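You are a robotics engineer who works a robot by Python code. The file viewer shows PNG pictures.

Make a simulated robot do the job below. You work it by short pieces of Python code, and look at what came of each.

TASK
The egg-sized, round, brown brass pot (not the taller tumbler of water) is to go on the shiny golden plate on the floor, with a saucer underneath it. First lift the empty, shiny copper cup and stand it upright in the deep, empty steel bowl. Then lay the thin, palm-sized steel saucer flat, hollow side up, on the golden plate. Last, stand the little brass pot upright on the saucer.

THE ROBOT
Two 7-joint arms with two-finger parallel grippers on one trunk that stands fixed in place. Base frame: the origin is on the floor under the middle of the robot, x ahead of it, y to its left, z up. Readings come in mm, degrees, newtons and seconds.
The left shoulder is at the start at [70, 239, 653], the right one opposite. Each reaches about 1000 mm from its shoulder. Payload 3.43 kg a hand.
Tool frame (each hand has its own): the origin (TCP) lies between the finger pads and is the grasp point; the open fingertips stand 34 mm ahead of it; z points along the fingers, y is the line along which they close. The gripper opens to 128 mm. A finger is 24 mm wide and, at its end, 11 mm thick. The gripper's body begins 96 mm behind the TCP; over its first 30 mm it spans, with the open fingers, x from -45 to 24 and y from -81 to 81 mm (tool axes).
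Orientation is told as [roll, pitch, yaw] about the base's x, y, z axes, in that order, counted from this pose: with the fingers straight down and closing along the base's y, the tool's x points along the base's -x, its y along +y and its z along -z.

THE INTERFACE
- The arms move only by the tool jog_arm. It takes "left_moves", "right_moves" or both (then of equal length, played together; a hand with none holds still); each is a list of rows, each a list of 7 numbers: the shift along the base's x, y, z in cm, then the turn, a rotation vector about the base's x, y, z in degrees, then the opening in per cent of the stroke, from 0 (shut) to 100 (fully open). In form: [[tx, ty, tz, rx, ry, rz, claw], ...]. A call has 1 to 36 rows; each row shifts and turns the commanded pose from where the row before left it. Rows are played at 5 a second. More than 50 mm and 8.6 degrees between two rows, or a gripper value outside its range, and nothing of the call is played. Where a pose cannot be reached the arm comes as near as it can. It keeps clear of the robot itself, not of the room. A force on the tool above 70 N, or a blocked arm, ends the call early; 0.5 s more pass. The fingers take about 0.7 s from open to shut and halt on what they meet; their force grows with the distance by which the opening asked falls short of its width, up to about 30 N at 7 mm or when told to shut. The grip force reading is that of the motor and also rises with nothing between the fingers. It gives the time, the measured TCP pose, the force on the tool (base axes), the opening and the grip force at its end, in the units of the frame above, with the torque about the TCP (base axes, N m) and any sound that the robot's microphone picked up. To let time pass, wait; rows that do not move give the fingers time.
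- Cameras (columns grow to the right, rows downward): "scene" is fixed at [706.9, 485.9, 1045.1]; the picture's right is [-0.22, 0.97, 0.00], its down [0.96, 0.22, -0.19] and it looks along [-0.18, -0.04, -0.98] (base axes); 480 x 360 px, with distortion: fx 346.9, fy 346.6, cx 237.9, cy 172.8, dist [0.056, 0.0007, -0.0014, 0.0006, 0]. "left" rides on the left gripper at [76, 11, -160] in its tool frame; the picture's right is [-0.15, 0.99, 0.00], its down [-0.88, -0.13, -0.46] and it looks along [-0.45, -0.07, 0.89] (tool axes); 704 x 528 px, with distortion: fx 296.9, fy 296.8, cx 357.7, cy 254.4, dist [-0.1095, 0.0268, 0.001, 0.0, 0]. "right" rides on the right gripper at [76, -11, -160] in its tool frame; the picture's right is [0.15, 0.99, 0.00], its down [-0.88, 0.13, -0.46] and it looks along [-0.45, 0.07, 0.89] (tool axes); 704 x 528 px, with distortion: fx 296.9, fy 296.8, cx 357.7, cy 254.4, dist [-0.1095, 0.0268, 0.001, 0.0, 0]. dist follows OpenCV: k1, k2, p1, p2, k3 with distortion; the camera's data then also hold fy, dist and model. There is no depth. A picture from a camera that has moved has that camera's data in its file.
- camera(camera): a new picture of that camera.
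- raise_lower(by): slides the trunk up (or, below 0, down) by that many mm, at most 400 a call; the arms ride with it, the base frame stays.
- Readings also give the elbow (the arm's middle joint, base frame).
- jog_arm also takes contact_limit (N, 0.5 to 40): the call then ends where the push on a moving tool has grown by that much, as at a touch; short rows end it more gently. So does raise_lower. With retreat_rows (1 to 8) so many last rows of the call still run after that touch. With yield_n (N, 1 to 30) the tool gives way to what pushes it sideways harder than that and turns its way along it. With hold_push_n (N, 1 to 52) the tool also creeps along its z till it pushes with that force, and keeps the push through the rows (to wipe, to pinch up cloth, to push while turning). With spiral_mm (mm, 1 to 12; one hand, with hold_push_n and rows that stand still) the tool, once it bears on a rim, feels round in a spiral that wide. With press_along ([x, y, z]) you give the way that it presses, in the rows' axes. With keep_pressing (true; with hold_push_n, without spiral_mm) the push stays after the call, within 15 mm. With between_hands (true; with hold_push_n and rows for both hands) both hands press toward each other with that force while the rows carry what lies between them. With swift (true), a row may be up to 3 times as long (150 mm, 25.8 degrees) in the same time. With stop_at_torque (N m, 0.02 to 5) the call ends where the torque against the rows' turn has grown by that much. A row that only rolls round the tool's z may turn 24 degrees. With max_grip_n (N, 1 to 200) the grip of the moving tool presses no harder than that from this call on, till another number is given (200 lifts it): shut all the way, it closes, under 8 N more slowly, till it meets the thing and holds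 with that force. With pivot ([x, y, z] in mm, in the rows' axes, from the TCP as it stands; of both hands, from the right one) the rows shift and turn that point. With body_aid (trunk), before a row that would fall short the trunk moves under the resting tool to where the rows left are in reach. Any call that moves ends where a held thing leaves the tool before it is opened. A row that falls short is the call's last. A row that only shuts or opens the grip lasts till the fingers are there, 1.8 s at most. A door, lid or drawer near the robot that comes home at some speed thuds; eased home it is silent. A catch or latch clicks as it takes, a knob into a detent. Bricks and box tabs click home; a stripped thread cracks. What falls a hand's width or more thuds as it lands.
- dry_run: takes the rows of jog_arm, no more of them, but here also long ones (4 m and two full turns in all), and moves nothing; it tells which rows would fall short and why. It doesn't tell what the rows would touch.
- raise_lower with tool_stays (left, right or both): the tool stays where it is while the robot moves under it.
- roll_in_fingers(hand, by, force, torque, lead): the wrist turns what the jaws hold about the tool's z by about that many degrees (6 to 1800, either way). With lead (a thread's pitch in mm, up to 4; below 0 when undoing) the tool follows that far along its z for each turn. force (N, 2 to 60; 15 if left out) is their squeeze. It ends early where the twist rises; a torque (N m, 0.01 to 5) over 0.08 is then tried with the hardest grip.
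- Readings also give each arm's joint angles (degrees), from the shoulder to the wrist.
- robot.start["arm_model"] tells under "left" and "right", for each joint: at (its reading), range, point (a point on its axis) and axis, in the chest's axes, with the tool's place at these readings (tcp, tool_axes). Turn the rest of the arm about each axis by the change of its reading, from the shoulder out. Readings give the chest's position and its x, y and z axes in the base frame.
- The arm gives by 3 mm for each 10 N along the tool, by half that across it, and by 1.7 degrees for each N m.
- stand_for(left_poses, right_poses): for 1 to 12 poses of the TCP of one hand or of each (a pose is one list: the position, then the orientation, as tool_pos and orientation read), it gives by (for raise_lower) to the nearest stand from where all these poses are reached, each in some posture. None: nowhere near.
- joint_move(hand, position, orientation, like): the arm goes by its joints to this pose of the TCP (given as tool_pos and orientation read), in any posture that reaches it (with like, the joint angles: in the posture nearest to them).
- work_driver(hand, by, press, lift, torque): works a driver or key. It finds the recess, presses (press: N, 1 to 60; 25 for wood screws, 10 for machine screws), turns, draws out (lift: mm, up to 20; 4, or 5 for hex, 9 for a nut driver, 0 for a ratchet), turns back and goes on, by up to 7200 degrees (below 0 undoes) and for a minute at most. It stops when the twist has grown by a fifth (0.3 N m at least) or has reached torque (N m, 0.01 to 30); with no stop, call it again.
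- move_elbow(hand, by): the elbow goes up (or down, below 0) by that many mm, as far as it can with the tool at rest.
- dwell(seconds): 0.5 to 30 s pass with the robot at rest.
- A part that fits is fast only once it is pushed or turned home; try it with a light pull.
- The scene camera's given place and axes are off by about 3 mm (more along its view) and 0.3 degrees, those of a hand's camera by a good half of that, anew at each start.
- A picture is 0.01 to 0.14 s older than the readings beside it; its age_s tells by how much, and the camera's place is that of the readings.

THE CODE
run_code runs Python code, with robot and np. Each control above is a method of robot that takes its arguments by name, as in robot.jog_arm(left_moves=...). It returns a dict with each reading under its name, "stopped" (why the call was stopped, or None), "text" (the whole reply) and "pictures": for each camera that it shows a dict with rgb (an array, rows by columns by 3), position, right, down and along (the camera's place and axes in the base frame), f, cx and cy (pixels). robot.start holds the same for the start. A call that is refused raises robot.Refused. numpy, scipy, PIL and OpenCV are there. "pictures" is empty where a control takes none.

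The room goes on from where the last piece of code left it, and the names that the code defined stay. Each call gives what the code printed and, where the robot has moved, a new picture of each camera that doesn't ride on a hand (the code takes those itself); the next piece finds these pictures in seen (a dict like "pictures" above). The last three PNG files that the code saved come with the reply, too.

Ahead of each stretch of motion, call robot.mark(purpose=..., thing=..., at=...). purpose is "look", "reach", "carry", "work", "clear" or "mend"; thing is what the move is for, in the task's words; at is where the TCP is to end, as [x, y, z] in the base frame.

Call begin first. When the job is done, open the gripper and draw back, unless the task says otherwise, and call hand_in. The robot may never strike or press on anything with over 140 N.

Request:
begin()

```text
The code runs in /workdir/runs/start0.
clock: 0.0
left_tool_pos: [312.4, 419.3, 332.6]
left_orientation: [0.0, 0.0, 0.0]
left_force: [-0.3, -0.1, -0.2]
left_wrist_torque: [0.03, -0.01, 0.01]
left_finger_gap: 128.0
left_grip_force: 0.0
left_joint angles: [-12.2, 66.8, 9.4, 144.1, 73.2, -106.0, 47.3]
left_elbow: [66.9, 634.9, 485.5]
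right_tool_pos: [511.8, 100.4, 315.1]
right_orientation: [0.0, 0.0, 0.1]
right_force: [0.7, 0.1, 0.2]
right_wrist_torque: [0.04, 0.02, 0.02]
right_finger_gap: 128.1
right_grip_force: 0.2
right_joint angles: [56.2, -0.8, -64.0, 96.0, 55.1, -115.3, 80.7]
right_elbow: [433.7, -206.7, 427.0]
trunk travel left (down, up): [-133.0, 807.0]
chest position: [2.1, 2.2, 653.6]
chest axes: [[1.0, 0.0004, -0.0028], [-0.0004, 1.0, -0.0021], [0.0028, 0.0021, 1.0]]
at 0 s; pictures: scene
```

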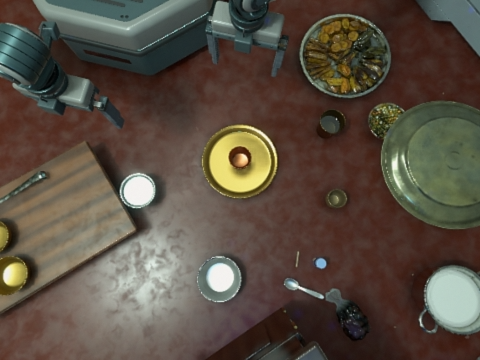

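```python
from PIL import Image
import cv2, json
print(robot.start.keys())
P={}
for c in ['scene','left','right']:
    r=robot.camera(camera=c)
    p=r['pictures'][c]; P[c]=p
    print(c,{k:v for k,v in p.items() if k!='rgb'})
    im=Image.fromarray(p['rgb'])
    if c=='scene': im=im.resize((1440,1080),Image.LANCZOS)
    else: im=im.resize((1056,792),Image.LANCZOS)
    im.save(c+'.png')
print(robot.start['arm_model'])
```

```text
dict_keys(['stopped', 'text', 'clock', 'left_tool_pos', 'left_orientation', 'left_force', 'left_wrist_torque', 'left_finger_gap', 'left_grip_force', 'left_joint angles', 'left_elbow', 'right_tool_pos', 'right_orientation', 'right_force', 'right_wrist_torque', 'right_finger_gap', 'right_grip_force', 'right_joint angles', 'right_elbow', 'trunk travel left (down, up)', 'chest position', 'chest axes', 'pictures', 'arm_model'])
scene {'position': array([ 706.9,  485.9, 1045.1]), 'right': array([-0.2245,  0.9745,  0.    ]), 'down': array([ 0.9574,  0.2205, -0.1862]), 'along': array([-0.1815, -0.0418, -0.9825]), 'f': 346.9, 'cx': 237.9, 'cy': 172.8, 'fy': 346.6, 'dist': array([ 0.056 ,  0.0007, -0.0014,  0.0006,  0.    ]), 'model': 'radial', 'age_s': 0.122}
left {'position': array([238.1, 429.8, 491.7]), 'right': array([ 0.1444,  0.9895, -0.    ]), 'down': array([ 0.8815, -0.1287,  0.4542]), 'along': array([ 0.4494, -0.0656, -0.8909]), 'f': 296.9, 'cx': 357.7, 'cy': 254.4, 'fy': 296.8, 'dist': array([-0.1095,  0.0268,  0.001 ,  0.    ,  0.    ]), 'model': 'radial', 'age_s': 0.029}
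right {'position': array([436.2,  90.4, 475.6]), 'right': array([-1.465e-01,  9.892e-01,  3.000e-04]), 'down': array([0.8809, 0.1303, 0.4551]), 'along': array([ 0.4501,  0.0669, -0.8905]), 'f': 296.9, 'cx': 357.7, 'cy': 254.4, 'fy': 296.8, 'dist': array([-0.1095,  0.0268,  0.001 ,  0.    ,  0.    ]), 'model': 'radial', 'age_s': 0.033}
{'left': {'at': [-12.2, 66.81, 9.39, 144.05, 73.2, -105.96, 47.29], 'range': [[-66.0, 170.0], [-23.0, 147.0], [-147.0, 147.0], [2.0, 144.0], [-164.0, 164.0], [-115.0, 115.0], [-172.0, 172.0]], 'point': [[68.1, 161.9, 0.9], [68.1, 238.0, 1.1], [57.6, 356.3, -48.2], [65.5, 634.3, -165.0], [160.4, 577.5, -144.2], [309.5, 415.6, -81.2], [309.7, 415.8, -136.2]], 'axis': [[0.0, -1.0, -0.0021], [0.978, 0.0004, -0.2085], [0.0821, -0.92, 0.3832], [-0.0296, -0.3866, -0.9218], [-0.6513, 0.707, -0.2755], [-0.7345, -0.6786, -0.0053], [-0.0043, -0.0032, 1.0]], 'slides': [False, False, False, False, False, False, False], 'tcp': [310.5, 416.4, -317.2], 'tool_axes': [[-1.0, -0.0004, -0.0043], [-0.0004, 1.0, 0.0032], [0.0043, 0.0032, -1.0]]}, 'right': {'at': [56.16, -0.82, -63.96, 96.0, 55.14, -115.26, 80.65], 'range': [[-66.0, 170.0], [-23.0, 147.0], [-147.0, 147.0], [2.0, 144.0], [-164.0, 164.0], [-115.0, 115.0], [-172.0, 172.0]], 'point': [[68.2, -164.7, 0.2], [68.2, -240.8, 0.0], [175.1, -238.8, -71.2], [432.2, -204.9, -225.3], [475.6, -105.4, -195.7], [508.6, 98.6, -97.2], [508.9, 98.8, -152.2]], 'axis': [[0.0, -1.0, -0.0021], [-0.5546, 0.0018, -0.8321], [0.8321, 0.0155, -0.5545], [0.5035, -0.4405, 0.7433], [0.1445, 0.8911, 0.4303], [0.9868, -0.1621, 0.0044], [0.005, 0.0032, -1.0]], 'slides': [False, False, False, False, False, False, False], 'tcp': [509.8, 99.3, -333.2], 'tool_axes': [[-1.0, -0.0003, -0.005], [-0.0003, 1.0, 0.0032], [0.005, 0.0032, -1.0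]]}}
at 0 s; pictures: scene.png, left.png, right.png
```

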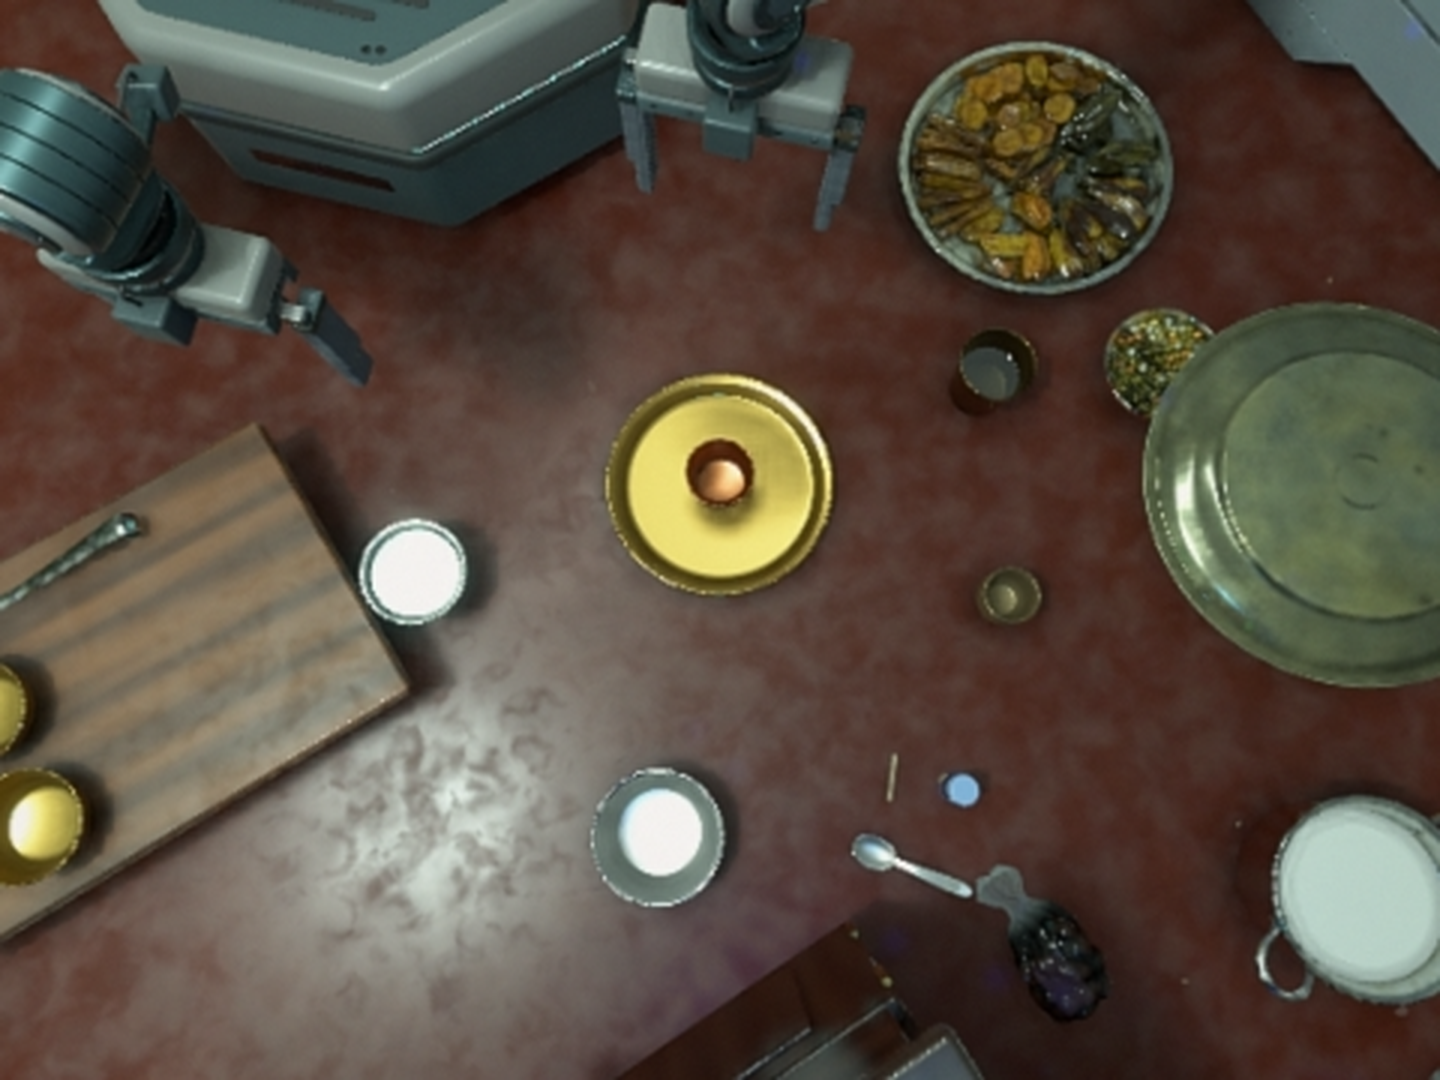

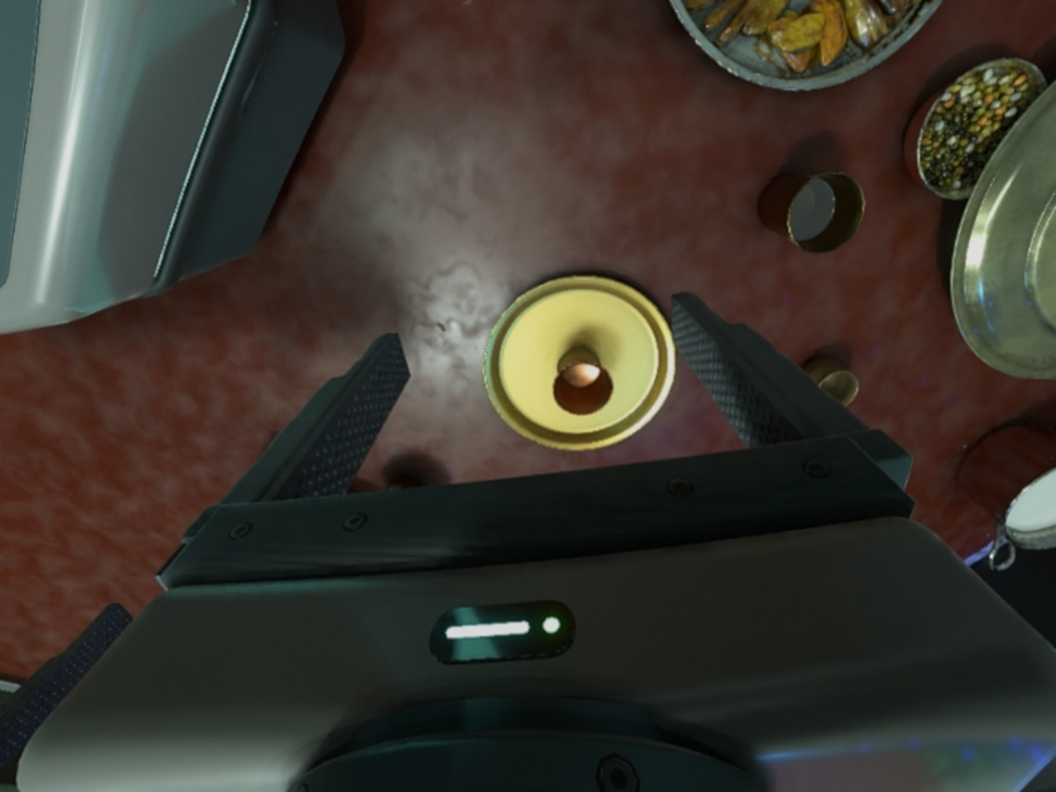

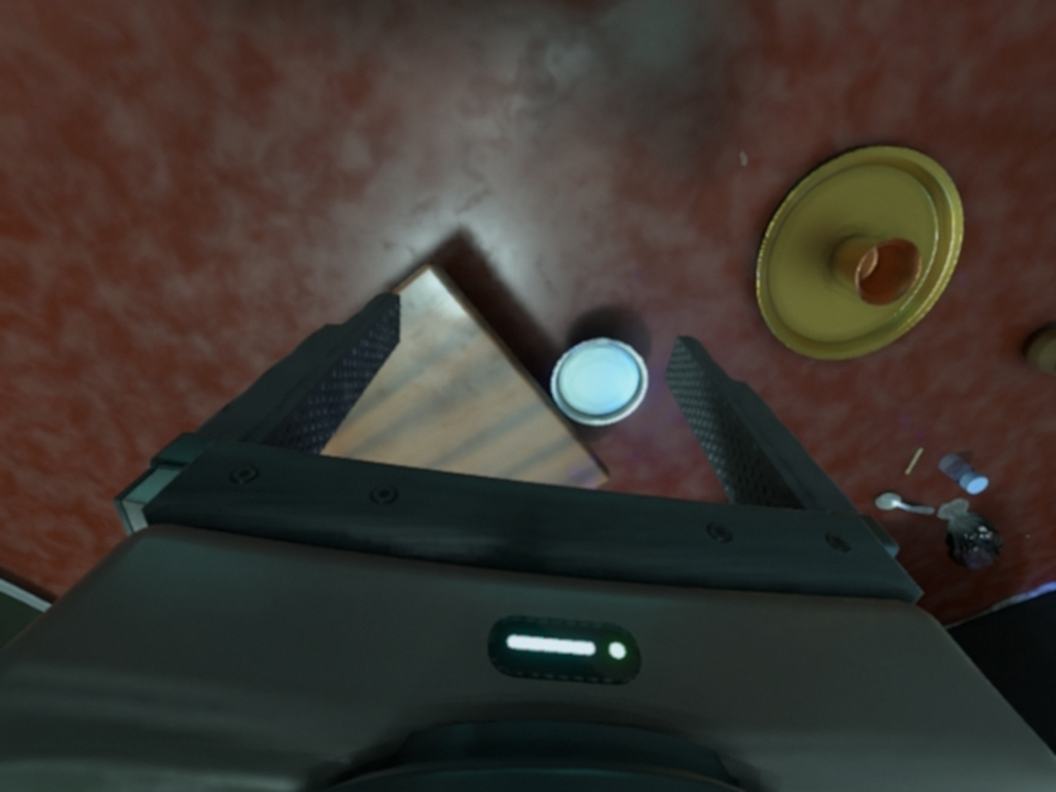

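```python
def crop(p,u,v,w,s=10,h=None,gain=1.0):
    h=h or w
    im=Image.fromarray(p['rgb']).crop((u-w//2,v-h//2,u+w//2,v+h//2)).resize((w*s,h*s),Image.BICUBIC)
    if gain!=1.0:
        a=np.asarray(im)/255.; im=Image.fromarray((np.clip(a**(1/gain),0,1)*255).astype('uint8'))
    return im
def mont(ims,n,name):
    W=max(i.width for i in ims);H=max(i.height for i in ims)
    m=Image.new('RGB',(W*n,H*((len(ims)+n-1)//n)))
    for k,i in enumerate(ims): m.paste(i,((k%n)*W,(k//n)*H))
    m.save(name)
def Kd(p): return np.array([[p['f'],0,p['cx']],[0,p['fy'],p['cy']],[0,0,1.]]),np.array(p['dist'],float)
def Rm(p): return np.array([p['right'],p['down'],p['along']],float)
def ray(p,u,v):
    K,d=Kd(p); x=cv2.undistortPointsIter(np.array([[[u,v]]],float),K,d,None,None,(3,100,1e-9))[0,0]
    r=Rm(p).T@np.array([x[0],x[1],1]); return np.array(p['position'],float),r/np.linalg.norm(r)
def onz(p,u,v,z):
    o,r=ray(p,u,v); return o+r*(z-o[2])/r[2]
def proj(p,X):
    X=np.atleast_2d(X).astype(float); K,d=Kd(p)
    Y=(X-p['position'])@Rm(p).T
    return cv2.projectPoints(Y,np.zeros(3),np.zeros(3),K,d)[0][:,0]
def tri(obs):
    A=np.zeros((3,3));b=np.zeros(3)
    for p,u,v in obs:
        o,r=ray(p,u,v);M=np.eye(3)-np.outer(r,r);A+=M;b+=M@o
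    X=np.linalg.solve(A,b)
    return X,[np.round(proj(p,X)[0]-[u,v],1) for p,u,v in obs]
S,L,R=P['scene'],P['left'],P['right']
mont([crop(S,138,190,60,8,gain=1.3),crop(S,240,160,80,6,gain=1.3),crop(S,220,279,60,8,gain=1.3),crop(S,336,198,40,12,gain=1.5),crop(S,332,124,40,12,gain=1.5),crop(L,552,254,60,8,gain=1.6)],3,'a.png')
mont([crop(R,400,250,100,6,gain=1.5),crop(R,580,175,100,6,gain=1.4),crop(L,388,250,100,6,gain=1.2),crop(L,275,315,100,6,gain=1.6)],2,'b.png')
print('saucer',tri([(S,137.5,190.3),(R,399.5,254)]))
print('cup rim',tri([(S,239.6,157),(R,591.5,180.5),(L,388.3,259)]))
print('plate',tri([(S,239.6,161),(R,573,168),(L,386.5,241.5)]))
print('pot',tri([(S,336.5,198),(L,558,258)]))
```

```text
saucer (array([636.18591649, 182.03365385,  66.81259824]), [array([ 1.5, -0.8]), array([-2.4,  1.7])])
cup rim (array([474.23671082, 443.55329245,  60.26668047]), [array([ 2.1, -0.9]), array([-2.5,  0.4]), array([-1.7,  1.7])])
plate (array([469.18693928, 445.78102078,   4.79066275]), [array([ 2.9, -2.1]), array([-4.4,  2.1]), array([-1.6,  2.1])])
pot (array([526.07133516, 744.23495685,  41.8893813 ]), [array([ 2.6, -0.8]), array([-4.3,  1.6])])
at 0 s; pictures: a.png, b.png
```

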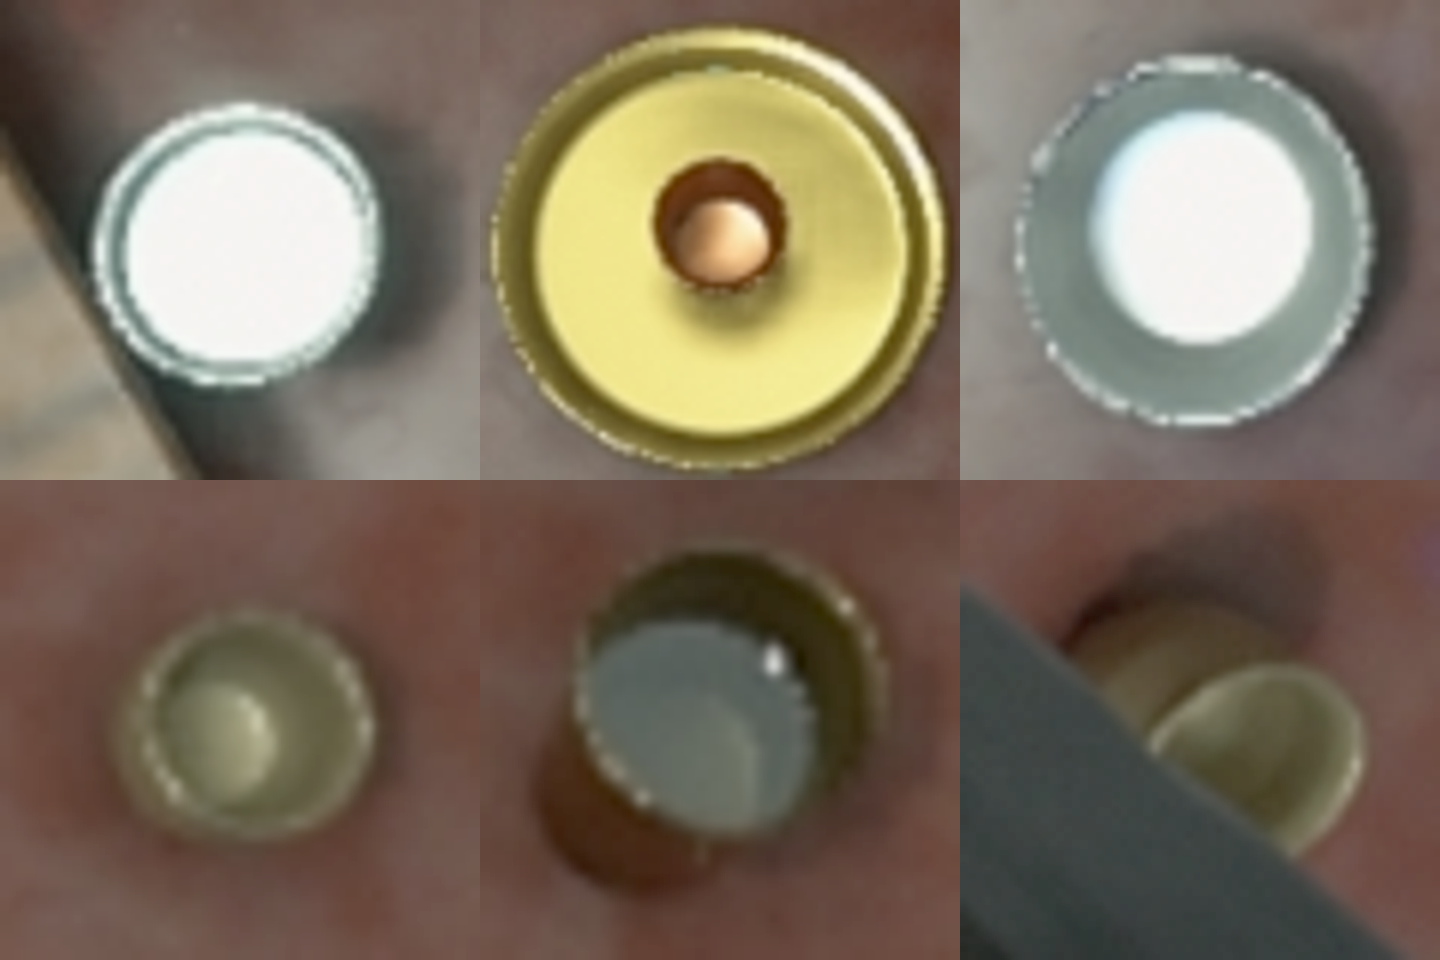

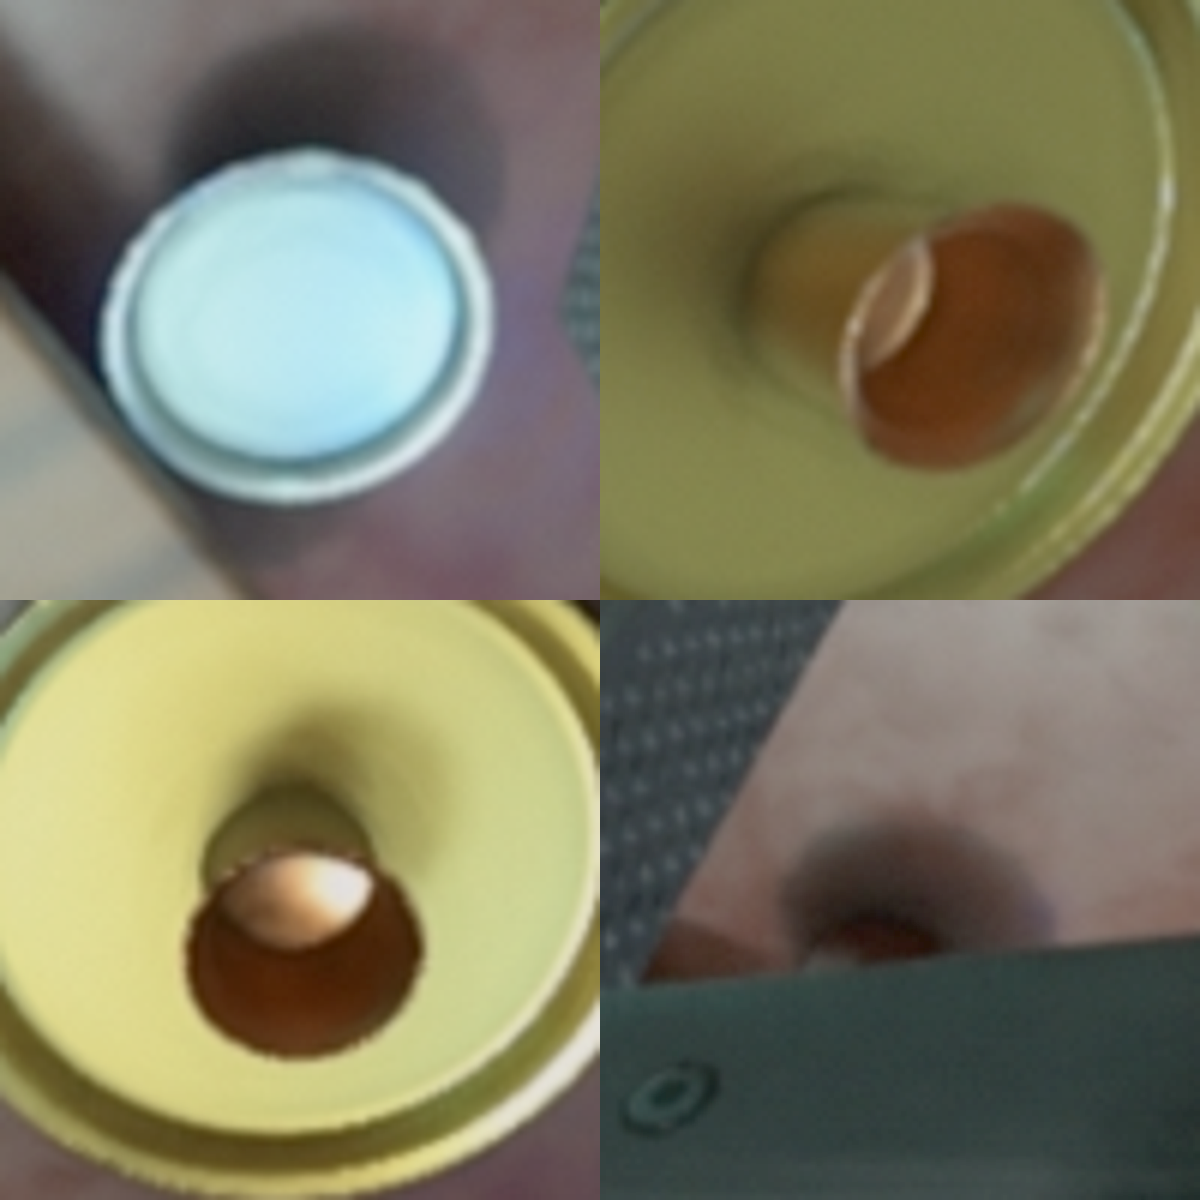

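```python
from scipy.optimize import least_squares
from scipy.spatial.transform import Rotation as Rot
from scipy.ndimage import map_coordinates, gaussian_filter
from PIL import ImageDraw
def circ(c,r,n=72):
    t=np.linspace(0,2*np.pi,n,endpoint=False); return np.c_[c[0]+r*np.cos(t),c[1]+r*np.sin(t),np.full(n,c[2])]
def edges(p,uv,w=2.5,sig=0.6):
    img=gaussian_filter(p['rgb'].astype(float),(sig,sig,0))
    tg=np.roll(uv,-1,0)-np.roll(uv,1,0); nr=np.c_[tg[:,1],-tg[:,0]]; nr/=np.linalg.norm(nr,axis=1)[:,None]
    s=np.arange(-w,w+.01,.1); out=[]
    for q,n in zip(uv,nr):
        pts=q+s[:,None]*n
        v=np.stack([map_coordinates(img[...,k],[pts[:,1],pts[:,0]],order=3,prefilter=False) for k in range(3)],1)
        g=np.linalg.norm(np.gradient(v,axis=0),axis=1); k=g.argmax()
        out.append(pts[k])
    return np.array(out)
def ell(cx,cy,a,b,ang,n=60):
    t=np.linspace(0,2*np.pi,n,endpoint=False);c,s=np.cos(np.radians(ang)),np.sin(np.radians(ang))
    return np.c_[cx+a*np.cos(t)*c-b*np.sin(t)*s,cy+a*np.cos(t)*s+b*np.sin(t)*c]
def fitell(p,u,v,z,r,w=2.5,it=2):
    c=onz(p,u,v,z)
    for i in range(it):
        e=edges(p,proj(p,circ(c,r)),w)
        W=np.array([onz(p,a,b,z) for a,b in e])
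        s=least_squares(lambda x:np.hypot(W[:,0]-x[0],W[:,1]-x[1])-x[2],[c[0],c[1],r],loss='soft_l1',f_scale=.7)
        c=np.array([s.x[0],s.x[1],z]);r=s.x[2];w=max(1.3,w*.6)
    return c,r,e
def show(p,curves,u,v,w,s,gain=1.2,pts=None):
    im=crop(p,u,v,w,s,gain=gain);d=ImageDraw.Draw(im)
    for cv_ in curves:
        for q in cv_:
            x=(q[0]-(u-w//2)+.5)*s;y=(q[1]-(v-w//2)+.5)*s
            d.ellipse([x-1.2,y-1.2,x+1.2,y+1.2],fill=(0,255,255))
    return im
E={}
spec=[('plate',S,'S',239.5,161,15,116),('plate',L,'L',386.5,242.5,15,110),('plate',R,'R',575,170,15,110),
('cup',S,'S',239.6,157,62,32),('cup',L,'L',388.3,259,62,31),('cup',R,'R',591.5,180.5,62,31),
('saucer',S,'S',137.5,190.3,65,51),('saucer',R,'R',399.3,254,65,50),('bowl',S,'S',219,278.7,50,66),
('pot',S,'S',337,197.8,50,28),('tum',S,'S',332.4,121.3,90,35),('tum',L,'L',550.5,141,90,35)]
ims=[]
for n,p,k,u,v,z,r in spec:
    c,r,e=fitell(p,u,v,z,r,w=3.5 if n=='plate' else 2,it=3);E[n,k]=e
    print(n,k,c.round(1),round(r,1))
    w=int(np.ptp(e,axis=0).max()*1.3)//2*2
    ims.append(show(p,[e],int(u),int(v),w,max(2,360//w)))
mont(ims,4,'a.png')
```

```text
plate S [476.8 439.5  15. ] 112.5
plate L [467.8 450.4  15. ] 109.6
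plate R [469.2 444.1  15. ] 110.7
cup S [476.1 435.9  62. ] 30.8
cup L [471.2 446.   62. ] 32.3
cup R [474.1 445.2  62. ] 33.5
saucer S [638.4 176.7  65. ] 50.4
saucer R [636.1 185.7  65. ] 50.5
bowl S [823.2 460.2  50. ] 59.9
pot S [532.4 737.9  50. ] 26.0
tum S [323.  672.9  90. ] 34.5
tum L [311.  679.1  90. ] 34.9
at 0 s; pictures: a.png
```

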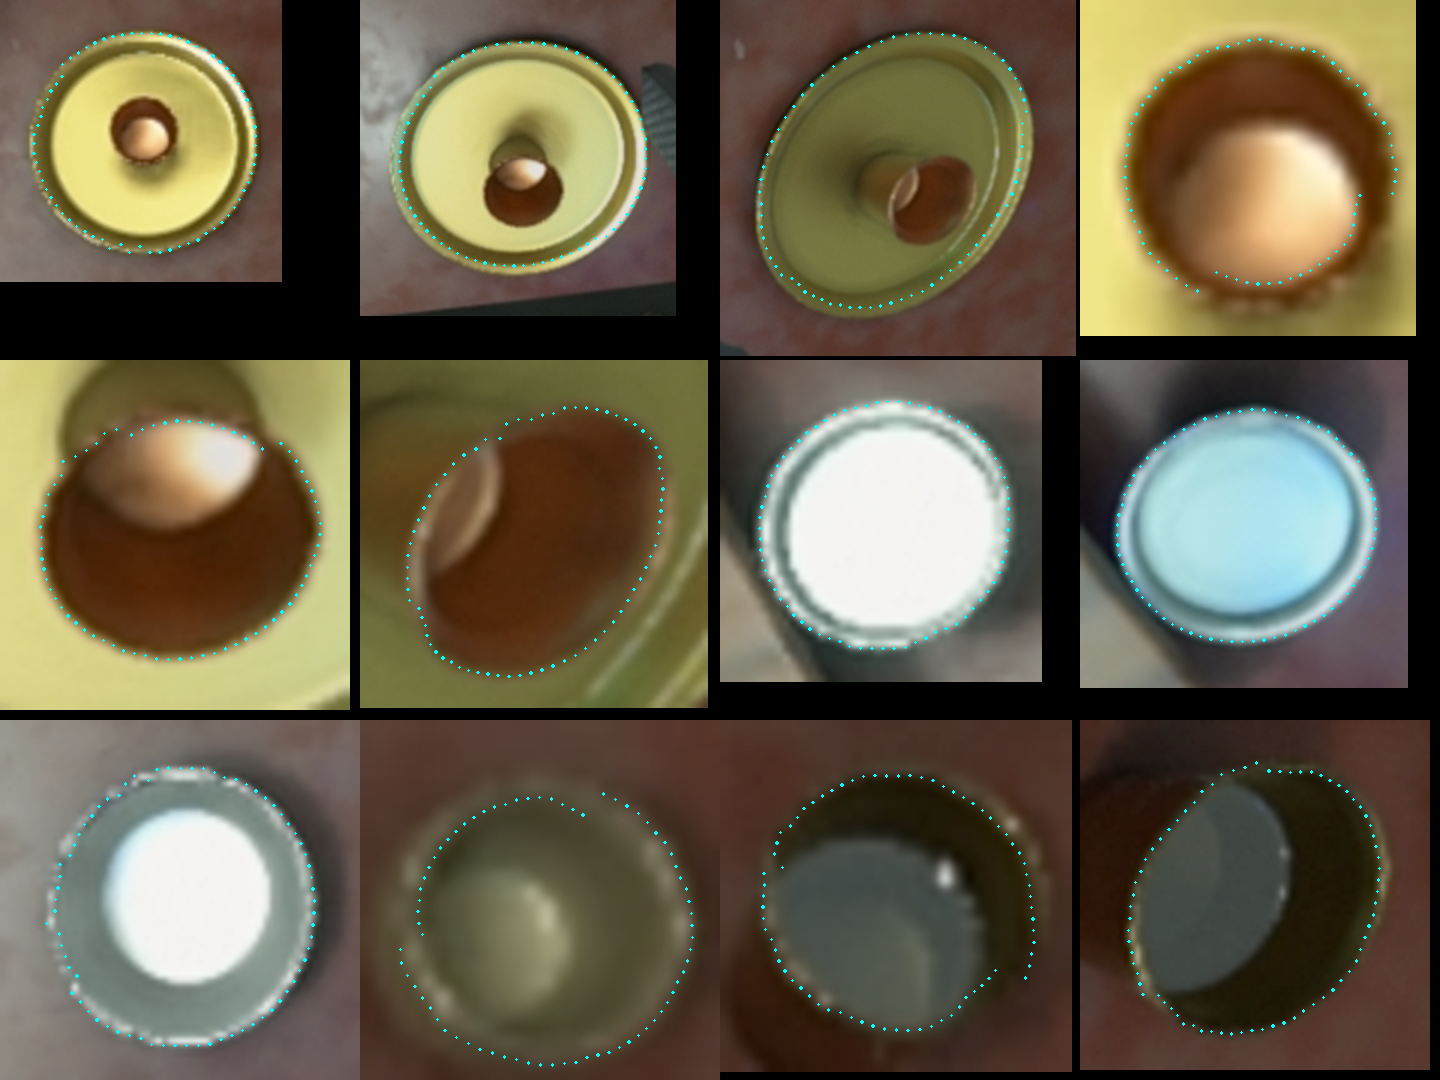

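```python
def edges2(p,uv,F,w=2.5,sig=0.5):
    # F: feature image high inside; strongest outward fall
    img=gaussian_filter(F,sig)
    tg=np.roll(uv,-1,0)-np.roll(uv,1,0); nr=np.c_[tg[:,1],-tg[:,0]]; nr/=np.linalg.norm(nr,axis=1)[:,None]
    if ((uv-uv.mean(0))*nr).sum()<0: nr=-nr
    s=np.arange(-w,w+.01,.1); out=[]
    for q,n in zip(uv,nr):
        pts=q+s[:,None]*n
        v=map_coordinates(img,[pts[:,1],pts[:,0]],order=3,prefilter=False)
        k=(-np.gradient(v)).argmax(); out.append(pts[k])
    return np.array(out)
def feat(p,kind):
    a=p['rgb'].astype(float);r,g,b=a[...,0],a[...,1],a[...,2]
    return {'yel':(g-b)/(r+g+b+30),'red':(r-g)/(r+g+b+30),'lum':g,'grn':(g-r)/(r+g+b+30),'dark':-g}[kind]
def fit2(p,c,r,kind,w=2.5,it=3):
    c=np.array(c,float);z=c[2];F=feat(p,kind)
    for i in range(it):
        e=edges2(p,proj(p,circ(c,r)),F,w)
        W=np.array([onz(p,a,b,z) for a,b in e])
        s=least_squares(lambda x:np.hypot(W[:,0]-x[0],W[:,1]-x[1])-x[2],[c[0],c[1],r],loss='soft_l1',f_scale=.5)
        c=np.array([s.x[0],s.x[1],z]);r=s.x[2];w=max(1.5,w*.7)
    return c,r,e
E={};ims=[]
spec=[('plate',S,'S',[477,438,15],115,'yel'),('plate',L,'L',[470,447,15],114,'yel'),('plate',R,'R',[471,447,15],114,'yel'),
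('cup',S,'S',[478,436,62],32.5,'red'),('cup',L,'L',[471,446,62],32.5,'red'),('cup',R,'R',[474,445,62],33,'red'),
('saucer',S,'S',[638.4,176.7,65],50.4,'lum'),('saucer',R,'R',[636,185.7,65],50.5,'lum'),('bowl',S,'S',[823,459,50],62,'grn'),
('bowlfl',S,'S',[823,459,2],42,'lum'),('pot',S,'S',[531,737,50],29,'grn'),('sfl',R,'R',[636,186,58],42,'lum')]
for n,p,k,c,r,kind in spec:
    c,r,e=fit2(p,c,r,kind);E[n,k]=e
    print(n,k,c.round(1),round(r,1))
    w=int(np.ptp(e,axis=0).max()*1.3)//2*2;u,v=e.mean(0)
    ims.append(show(p,[e],int(u),int(v),w,max(2,360//w)))
mont(ims,4,'a.png')
def grid(p,u,v,w,s,gain=1.3,h=None,step=10):
    h=h or w
    im=crop(p,u,v,w,s,h=h,gain=gain);d=ImageDraw.Draw(im)
    u0=u-w//2;v0=v-h//2
    for a in range(-(-u0//step)*step,u0+w,step):
        x=(a-u0+.5)*s;d.line([x,0,x,8],fill='yellow');d.text((x+2,8),str(a),fill='yellow')
        for b in range(-(-v0//step)*step,v0+h,step):
            y=(b-v0+.5)*s;d.point([(x,y),(x+1,y),(x,y+1),(x+1,y+1)],fill='cyan')
    for b in range(-(-v0//step)*step,v0+h,step):
        y=(b-v0+.5)*s;d.line([0,y,8,y],fill='yellow');d.text((10,y-5),str(b),fill='yellow')
    return im
mont([grid(S,310,275,70,10),grid(R,622,320,80,9),grid(S,110,185,110,6),grid(R,345,245,170,4)],2,'b.png')
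```

```text
plate S [474.1 440.6  15. ] 116.3
plate L [471.7 447.9  15. ] 117.1
plate R [473.3 448.4  15. ] 118.6
cup S [479.1 438.2  62. ] 31.8
cup L [469.7 446.3  62. ] 31.8
cup R [474.2 447.7  62. ] 32.3
saucer S [638.5 176.9  65. ] 50.4
saucer R [636.2 185.7  65. ] 50.5
bowl S [823.7 461.7  50. ] 61.2
bowlfl S [823.8 459.2   2. ] 39.4
pot S [531.8 735.   50. ] 29.0
sfl R [632.  184.9  58. ] 43.9
at 0 s; pictures: a.png, b.png
```

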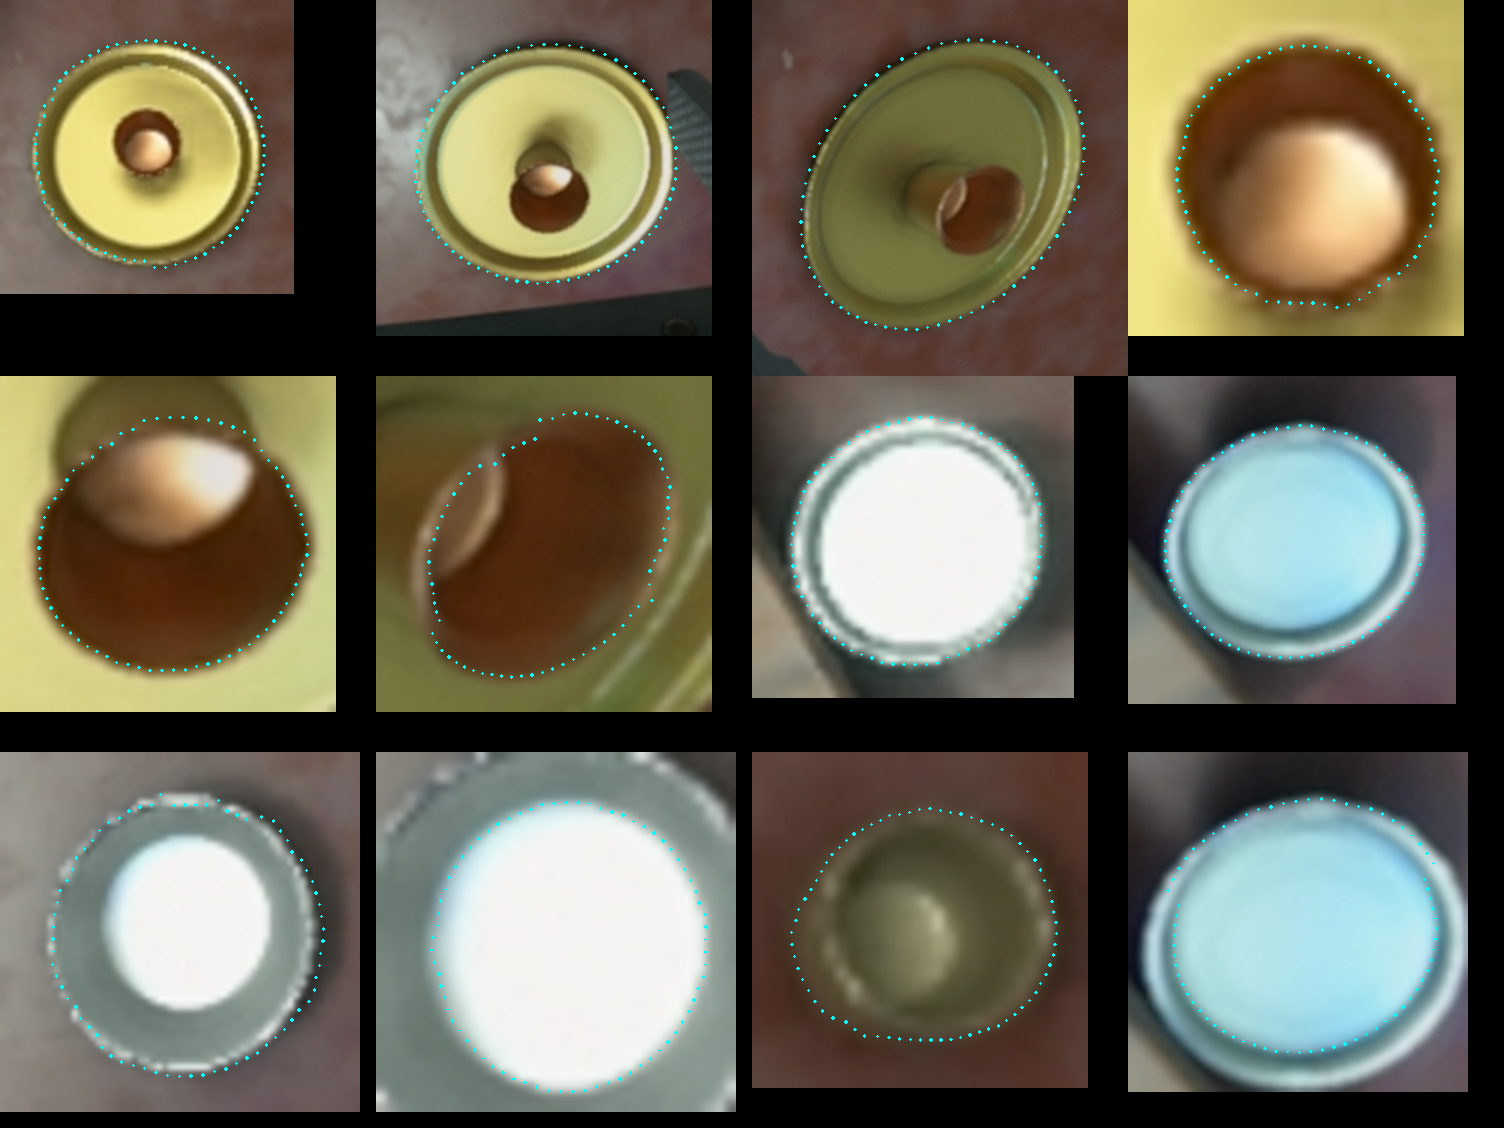

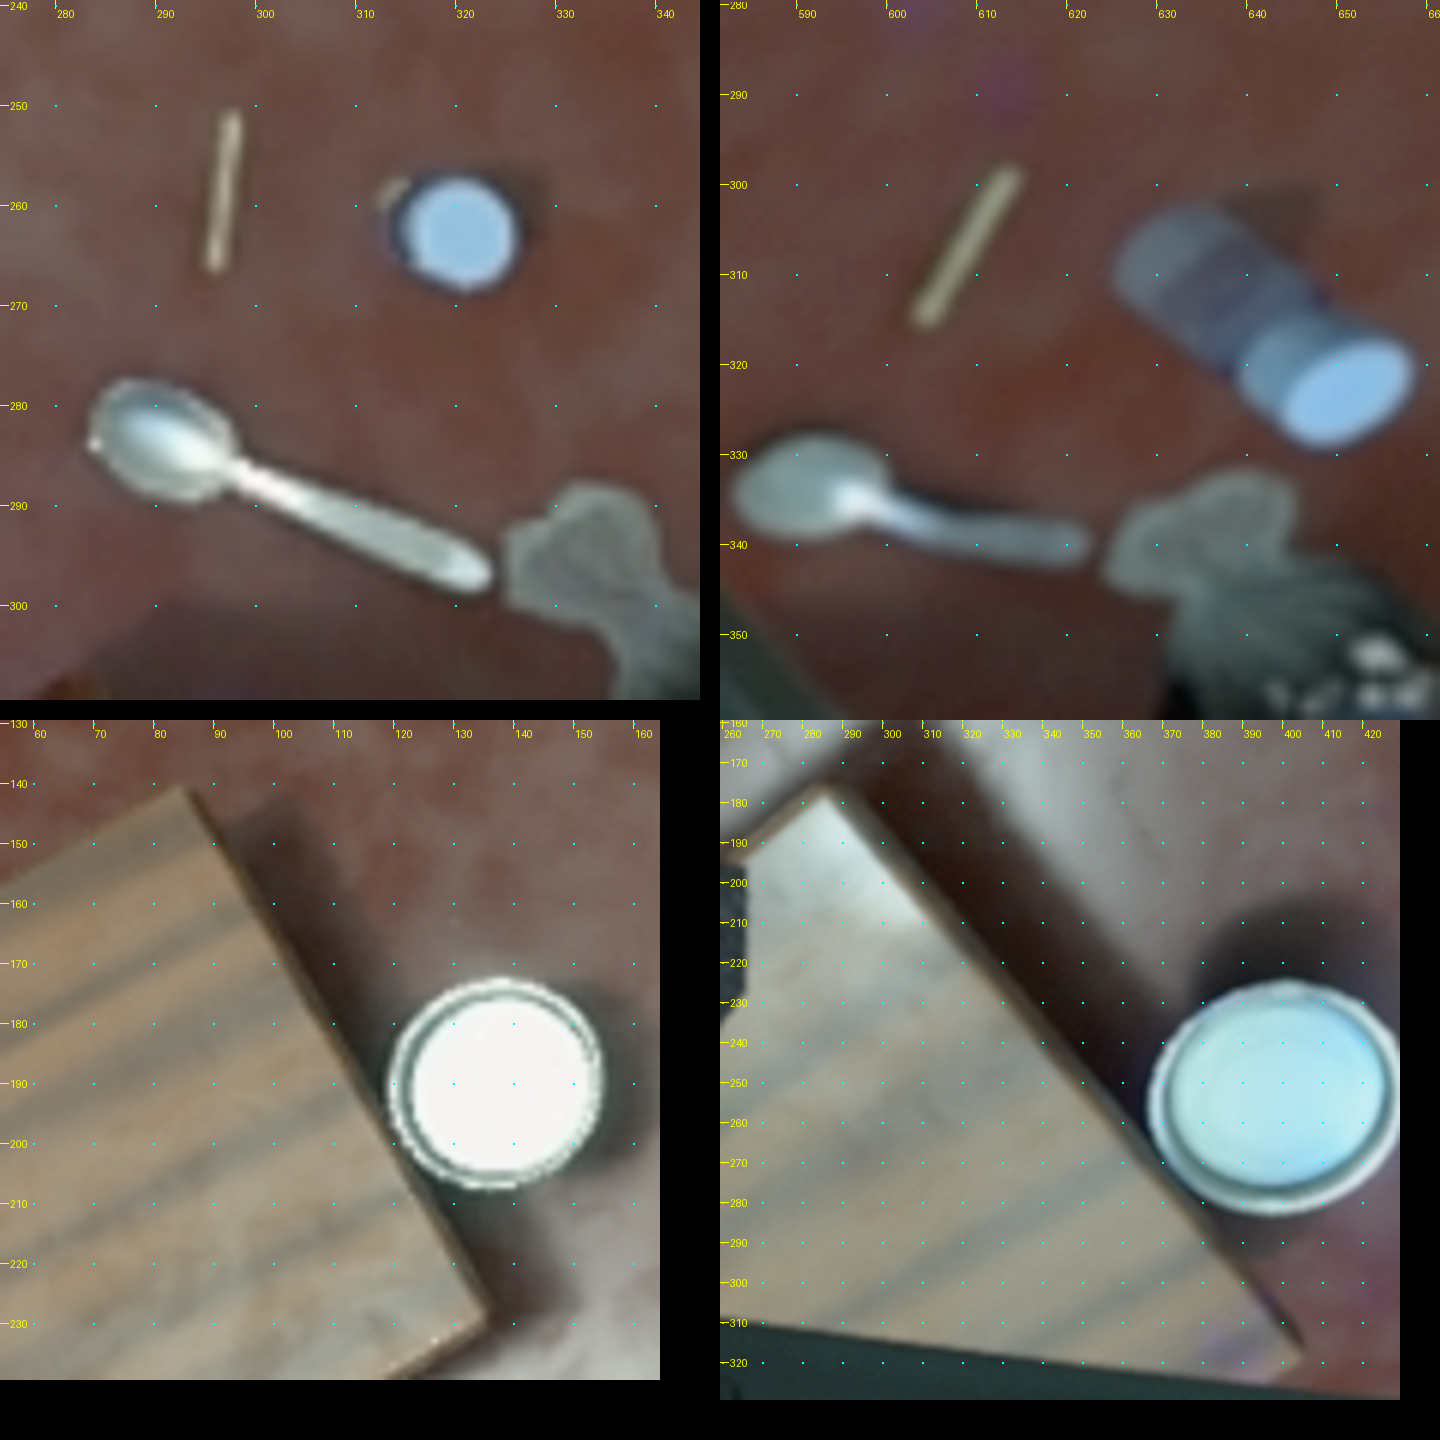

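```python
def corr(p,x):
    q=dict(p);M=Rm(p)  # x: shift (cam axes), rotvec deg (cam axes)
    q['position']=np.array(p['position'])+M.T@x[:3]
    M2=(M.T@Rot.from_rotvec(np.radians(x[3:6])).as_matrix()).T
    q['right'],q['down'],q['along']=M2;return q
def und(p,uv):
    K,d=Kd(p);x=cv2.undistortPointsIter(np.array(uv,float).reshape(-1,1,2),K,d,None,None,(3,100,1e-9))[:,0]
    return np.c_[x,np.ones(len(x))]
def onzs(p,xn,z):
    r=xn@Rm(p);o=np.array(p['position']);return o+r*((z-o[2])/r[:,2])[:,None]
pts={'m1':({'S':(297.7,251),'R':(613.8,298.5)},[748,637,2],2),
'm2':({'S':(295.9,266.3),'R':(604,315.3)},[792,640,2],2),
'cap':({'S':(320.4,262.8),'R':(651,323)},[790,700,60],None),
'sp':({'S':(323.5,297.3),'R':(622.6,340)},[890,730,5],None),
'b1':({'S':(84.3,140),'R':(285,178)},[530,0,60],None),
'b2':({'S':(135.5,229.5),'R':(405.5,319)},[750,200,60],None)}
circs={'plate':[472,447,15,116],'cup':[472,446,62,32],'saucer':[636,184,65,50.5]}
cams0={'S':S,'L':L,'R':R}
XN={k:und(cams0[k[1]],e) for k,e in E.items()}
def unpack(x):
    C={k:corr(cams0[k],x[6*i:6*i+6]) for i,k in enumerate('SLR')}
    o=18;Pp={};Cc={}
    for n in pts:Pp[n]=x[o:o+3];o+=3
    for n in circs:Cc[n]=x[o:o+4];o+=4
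    return C,Pp,Cc
def res(x):
    C,Pp,Cc=unpack(x);r=[x[:6]/[3,3,5,.3,.3,.3],x[6:12]/[1.7,1.7,2.5,.17,.17,.17],x[12:18]/[1.7,1.7,2.5,.17,.17,.17]]
    for n,(ob,_,z) in pts.items():
        for k,uv in ob.items(): r.append((proj(C[k],Pp[n])[0]-uv)/.6)
        if z is not None:r.append([(Pp[n][2]-z)/1.])
    for n,c in Cc.items():
        for k in 'SLR':
            if (n,k) in XN:
                W=onzs(C[k],XN[n,k],c[2]);d=np.hypot(W[:,0]-c[0],W[:,1]-c[1])-c[3]
                r.append(d/(5 if k=='S' else 4))
    return np.concatenate(r)
x0=np.r_[np.zeros(18),np.concatenate([v[1] for v in pts.values()]),np.concatenate(list(circs.values()))].astype(float)
s=least_squares(res,x0);C,Pp,Cc=unpack(s.x);sd=np.sqrt(np.diag(np.linalg.inv(s.jac.T@s.jac)))
np.set_printoptions(suppress=True,precision=2,linewidth=150)
print(s.x[:18].reshape(3,6),s.cost);print(Pp);print(Cc);print(sd[-12:])
xS,xL,xR=s.x[:6],s.x[6:12],s.x[12:18]
Sc=C['S']
for z in (40,50,60): print('bowl rim',onz(Sc,218.9,278.7,z))
print('bowl floor',onz(Sc,219.9,277.0,2))
print('pot',tri([(Sc,337.1,197.8),(C['L'],559,259.5)]))
print('tumbler',tri([(Sc,332.4,121.3),(C['L'],550.5,141)]))
print('furniture corner', onz(Sc,282,308,0),onz(Sc,282,308,100),onz(Sc,206,359,0),onz(Sc,206,359,100))
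```

```text
[[ 2.47 -1.14 -0.19  0.07  0.28 -0.15]
 [-0.33  1.52 -0.52 -0.03 -0.06 -0.  ]
 [-0.08 -1.    1.02  0.07 -0.11 -0.03]] 27.915330615633422
{'m1': array([697.36, 671.77,   2.02]), 'm2': array([741.53, 674.34,   1.93]), 'cap': array([714.74, 729.61,  52.21]), 'sp': array([806.03, 768.11,  -0.77]), 'b1': array([533.28,   8.2 ,  88.88]), 'b2': array([741.66, 215.78,  83.04])}
{'plate': array([472.3 , 446.47,  15.63, 117.27]), 'cup': array([473.25, 445.72,  60.17,  32.11]), 'saucer': array([634.81, 184.12,  64.84,  50.26])}
[1.81 1.82 1.91 0.56 1.75 1.75 1.77 0.32 2.06 1.65 2.46 0.45]
bowl rim [821.05 466.1   40.  ]
bowl rim [819.9  466.32  50.  ]
bowl rim [818.74 466.54  60.  ]
bowl floor [820.23 466.97   2.  ]
pot (array([524.66, 746.05,  50.07]), [array([ 0.7, -0.2]), array([-1.2,  0.4])])
tumbler (array([313.08, 685.13,  79.46]), [array([ 0.4, -0.2]), array([-0.9,  0.5])])
furniture corner [862.01 658.29   0.  ] [847.02 642.   100.  ] [1037.3   480.63    0.  ] [1005.55  481.34  100.  ]
at 0 s; pictures: none, as the robot has not moved
```

```python
for t in (15,20,25,30):
    poses=[[464,446,74,0,-t,0],[811,463,75,0,-t,15],[790,457,130,0,-t,15],[635,184,94,0,0,-45],[635,184,170,0,0,-45],[472,446,38,0,0,-20],[525,746,55,0,0,20],[525,746,130,0,0,20]]
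    r=robot.stand_for(left_poses=poses);print(t,r['text'])
```

```text
15 by: None
20 by: None
25 by: None
30 by: None
at 0 s; pictures: scene
```

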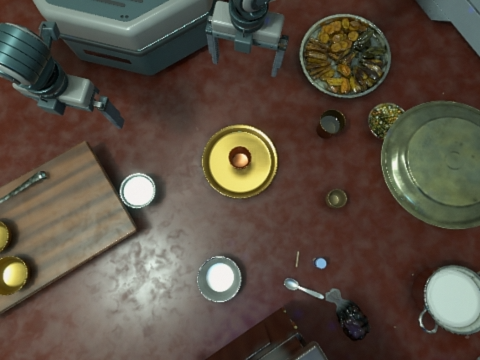

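```python
def sf(p,hand='left'):
    r=robot.stand_for(**{hand+'_poses':p if isinstance(p[0],list) else [p]});return r['text'].strip()
for t in (15,20,25,30,35,40):
    print(t,'cup',sf([464,446,74,0,-t,0]),'bowl',sf([811,463,75,0,-t,15]),'over',sf([800,460,130,0,-t,15]))
for p in [[635,184,94,0,0,-45],[635,184,170,0,0,-45],[472,446,38,0,0,-20],[525,746,55,0,0,20],[525,746,130,0,0,20]]:
    print(p,sf(p))
```

```text
15 cup by: 0.0 bowl by: None over by: -100.0
20 cup by: 0.0 bowl by: None over by: -100.0
25 cup by: 0.0 bowl by: -100.0 over by: -100.0
30 cup by: 0.0 bowl by: -100.0 over by: -100.0
35 cup by: 0.0 bowl by: -100.0 over by: -100.0
40 cup by: 0.0 bowl by: -100.0 over by: -100.0
[635, 184, 94, 0, 0, -45] by: -100.0
[635, 184, 170, 0, 0, -45] by: 0.0
[472, 446, 38, 0, 0, -20] by: 0.0
[525, 746, 55, 0, 0, 20] by: None
[525, 746, 130, 0, 0, 20] by: -100.0
at 0 s; pictures: scene
```

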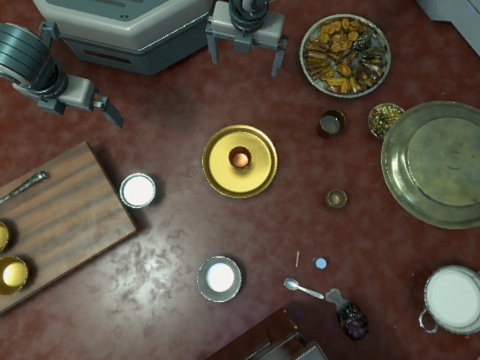

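```python
AM=robot.start['arm_model']
def fk(h,q,chest=np.array([2.1,2.2,653.6])):
    m=AM[h];T=np.eye(4);Js=[]
    for i in range(7):
        a=np.array(m['axis'][i]);a=a/np.linalg.norm(a);p=np.array(m['point'][i])
        Js.append((T@np.r_[p,1])[:3]+chest)
        Rr=Rot.from_rotvec(a*np.radians(q[i]-m['at'][i])).as_matrix();A=np.eye(4);A[:3,:3]=Rr;A[:3,3]=p-Rr@p;T=T@A
    CA=np.array(robot.start['chest axes']).T
    return CA@(T@np.r_[m['tcp'],1])[:3]+chest, CA@T[:3,:3]@np.array(m['tool_axes']).T, np.array(Js)
R0=np.diag([-1.,1,-1])
def ori(o): return Rot.from_euler('xyz',o,degrees=True).as_matrix()@R0
def ik(h,pose,dz=0,q0=None):
    m=AM[h];rg=np.array(m['range']);q0=np.clip(np.array(q0 if q0 is not None else m['at']),rg[:,0]+.1,rg[:,1]-.1);Rt=ori(pose[3:])
    def f(q):
        p,Rr,_=fk(h,q,np.array([2.1,2.2,653.6+dz]));return np.r_[p-pose[:3],Rot.from_matrix(Rr@Rt.T).as_rotvec()*300,(q-q0)*.003]
    s=least_squares(f,q0,bounds=(rg[:,0],rg[:,1]));return s.x,np.linalg.norm(f(s.x)[:6])
print(fk('left',AM['left']['at'])[:2])
for dz in (-100,-125):
  for p in [[464,446,74,0,-25,0],[811,463,75,0,-25,15],[811,463,75,0,-20,15],[635,184,94,0,0,-45],[472,446,38,0,0,-20],[525,746,55,0,0,20],[525,746,55,0,0,45],[525,746,55,0,-15,45]]:
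    q,e=ik('left',np.array(p,float),dz);print(dz,p,q.round(0),round(e,1))
for p in [[525,746,55,0,0,45],[525,746,65,0,0,45],[525,746,55,0,-10,45],[525,746,55,0,-15,45],[525,746,55,0,-20,45]]: print(p,sf(p))
```

```text
(array([311.55, 418.06, 334.66]), array([[-1., -0.,  0.],
       [-0.,  1.,  0.],
       [-0.,  0., -1.]]))
-100 [464, 446, 74, 0, -25, 0] [-11.  52.  -6. 120.  37. -72.  28.] 0.0
-100 [811, 463, 75, 0, -25, 15] [ 48.  27. -27.  49.  30. -66.  17.] 0.0
-100 [811, 463, 75, 0, -20, 15] [ 52.  25. -28.  42.  32. -69.  14.] 0.0
-100 [635, 184, 94, 0, 0, -45] [  42.   21.  -43.   85.   43. -105.   -6.] 0.0
-100 [472, 446, 38, 0, 0, -20] [ 11.  49. -21. 103.  50. -93.   4.] 0.0
-100 [525, 746, 55, 0, 0, 20] [ 32.  53. -14.  47.  52. -84.  -6.] 0.0
-100 [525, 746, 55, 0, 0, 45] [ 32.  52. -12.  47.  50. -85.  18.] 0.0
-100 [525, 746, 55, 0, -15, 45] [ 15.  55.  -6.  67.  47. -74.  31.] 0.0
-125 [464, 446, 74, 0, -25, 0] [-10.  53.  -4. 123.  39. -75.  29.] 0.0
-125 [811, 463, 75, 0, -25, 15] [ 48.  28. -27.  53.  30. -70.  18.] 0.0
-125 [811, 463, 75, 0, -20, 15] [ 52.  26. -27.  46.  32. -72.  15.] 0.0
-125 [635, 184, 94, 0, 0, -45] [  44.   22.  -43.   87.   44. -107.   -5.] 0.0
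-125 [472, 446, 38, 0, 0, -20] [ 11.  51. -20. 106.  52. -96.   5.] 0.0
-125 [525, 746, 55, 0, 0, 20] [ 31.  54. -13.  51.  53. -87.  -4.] 0.0
-125 [525, 746, 55, 0, 0, 45] [ 31.  53. -11.  51.  51. -88.  20.] 0.0
-125 [525, 746, 55, 0, -15, 45] [ 15.  56.  -5.  70.  48. -77.  32.] 0.0
[525, 746, 55, 0, 0, 45] by: None
[525, 746, 65, 0, 0, 45] by: -100.0
[525, 746, 55, 0, -10, 45] by: -100.0
[525, 746, 55, 0, -15, 45] by: -100.0
[525, 746, 55, 0, -20, 45] by: -100.0
at 0 s; pictures: scene
```

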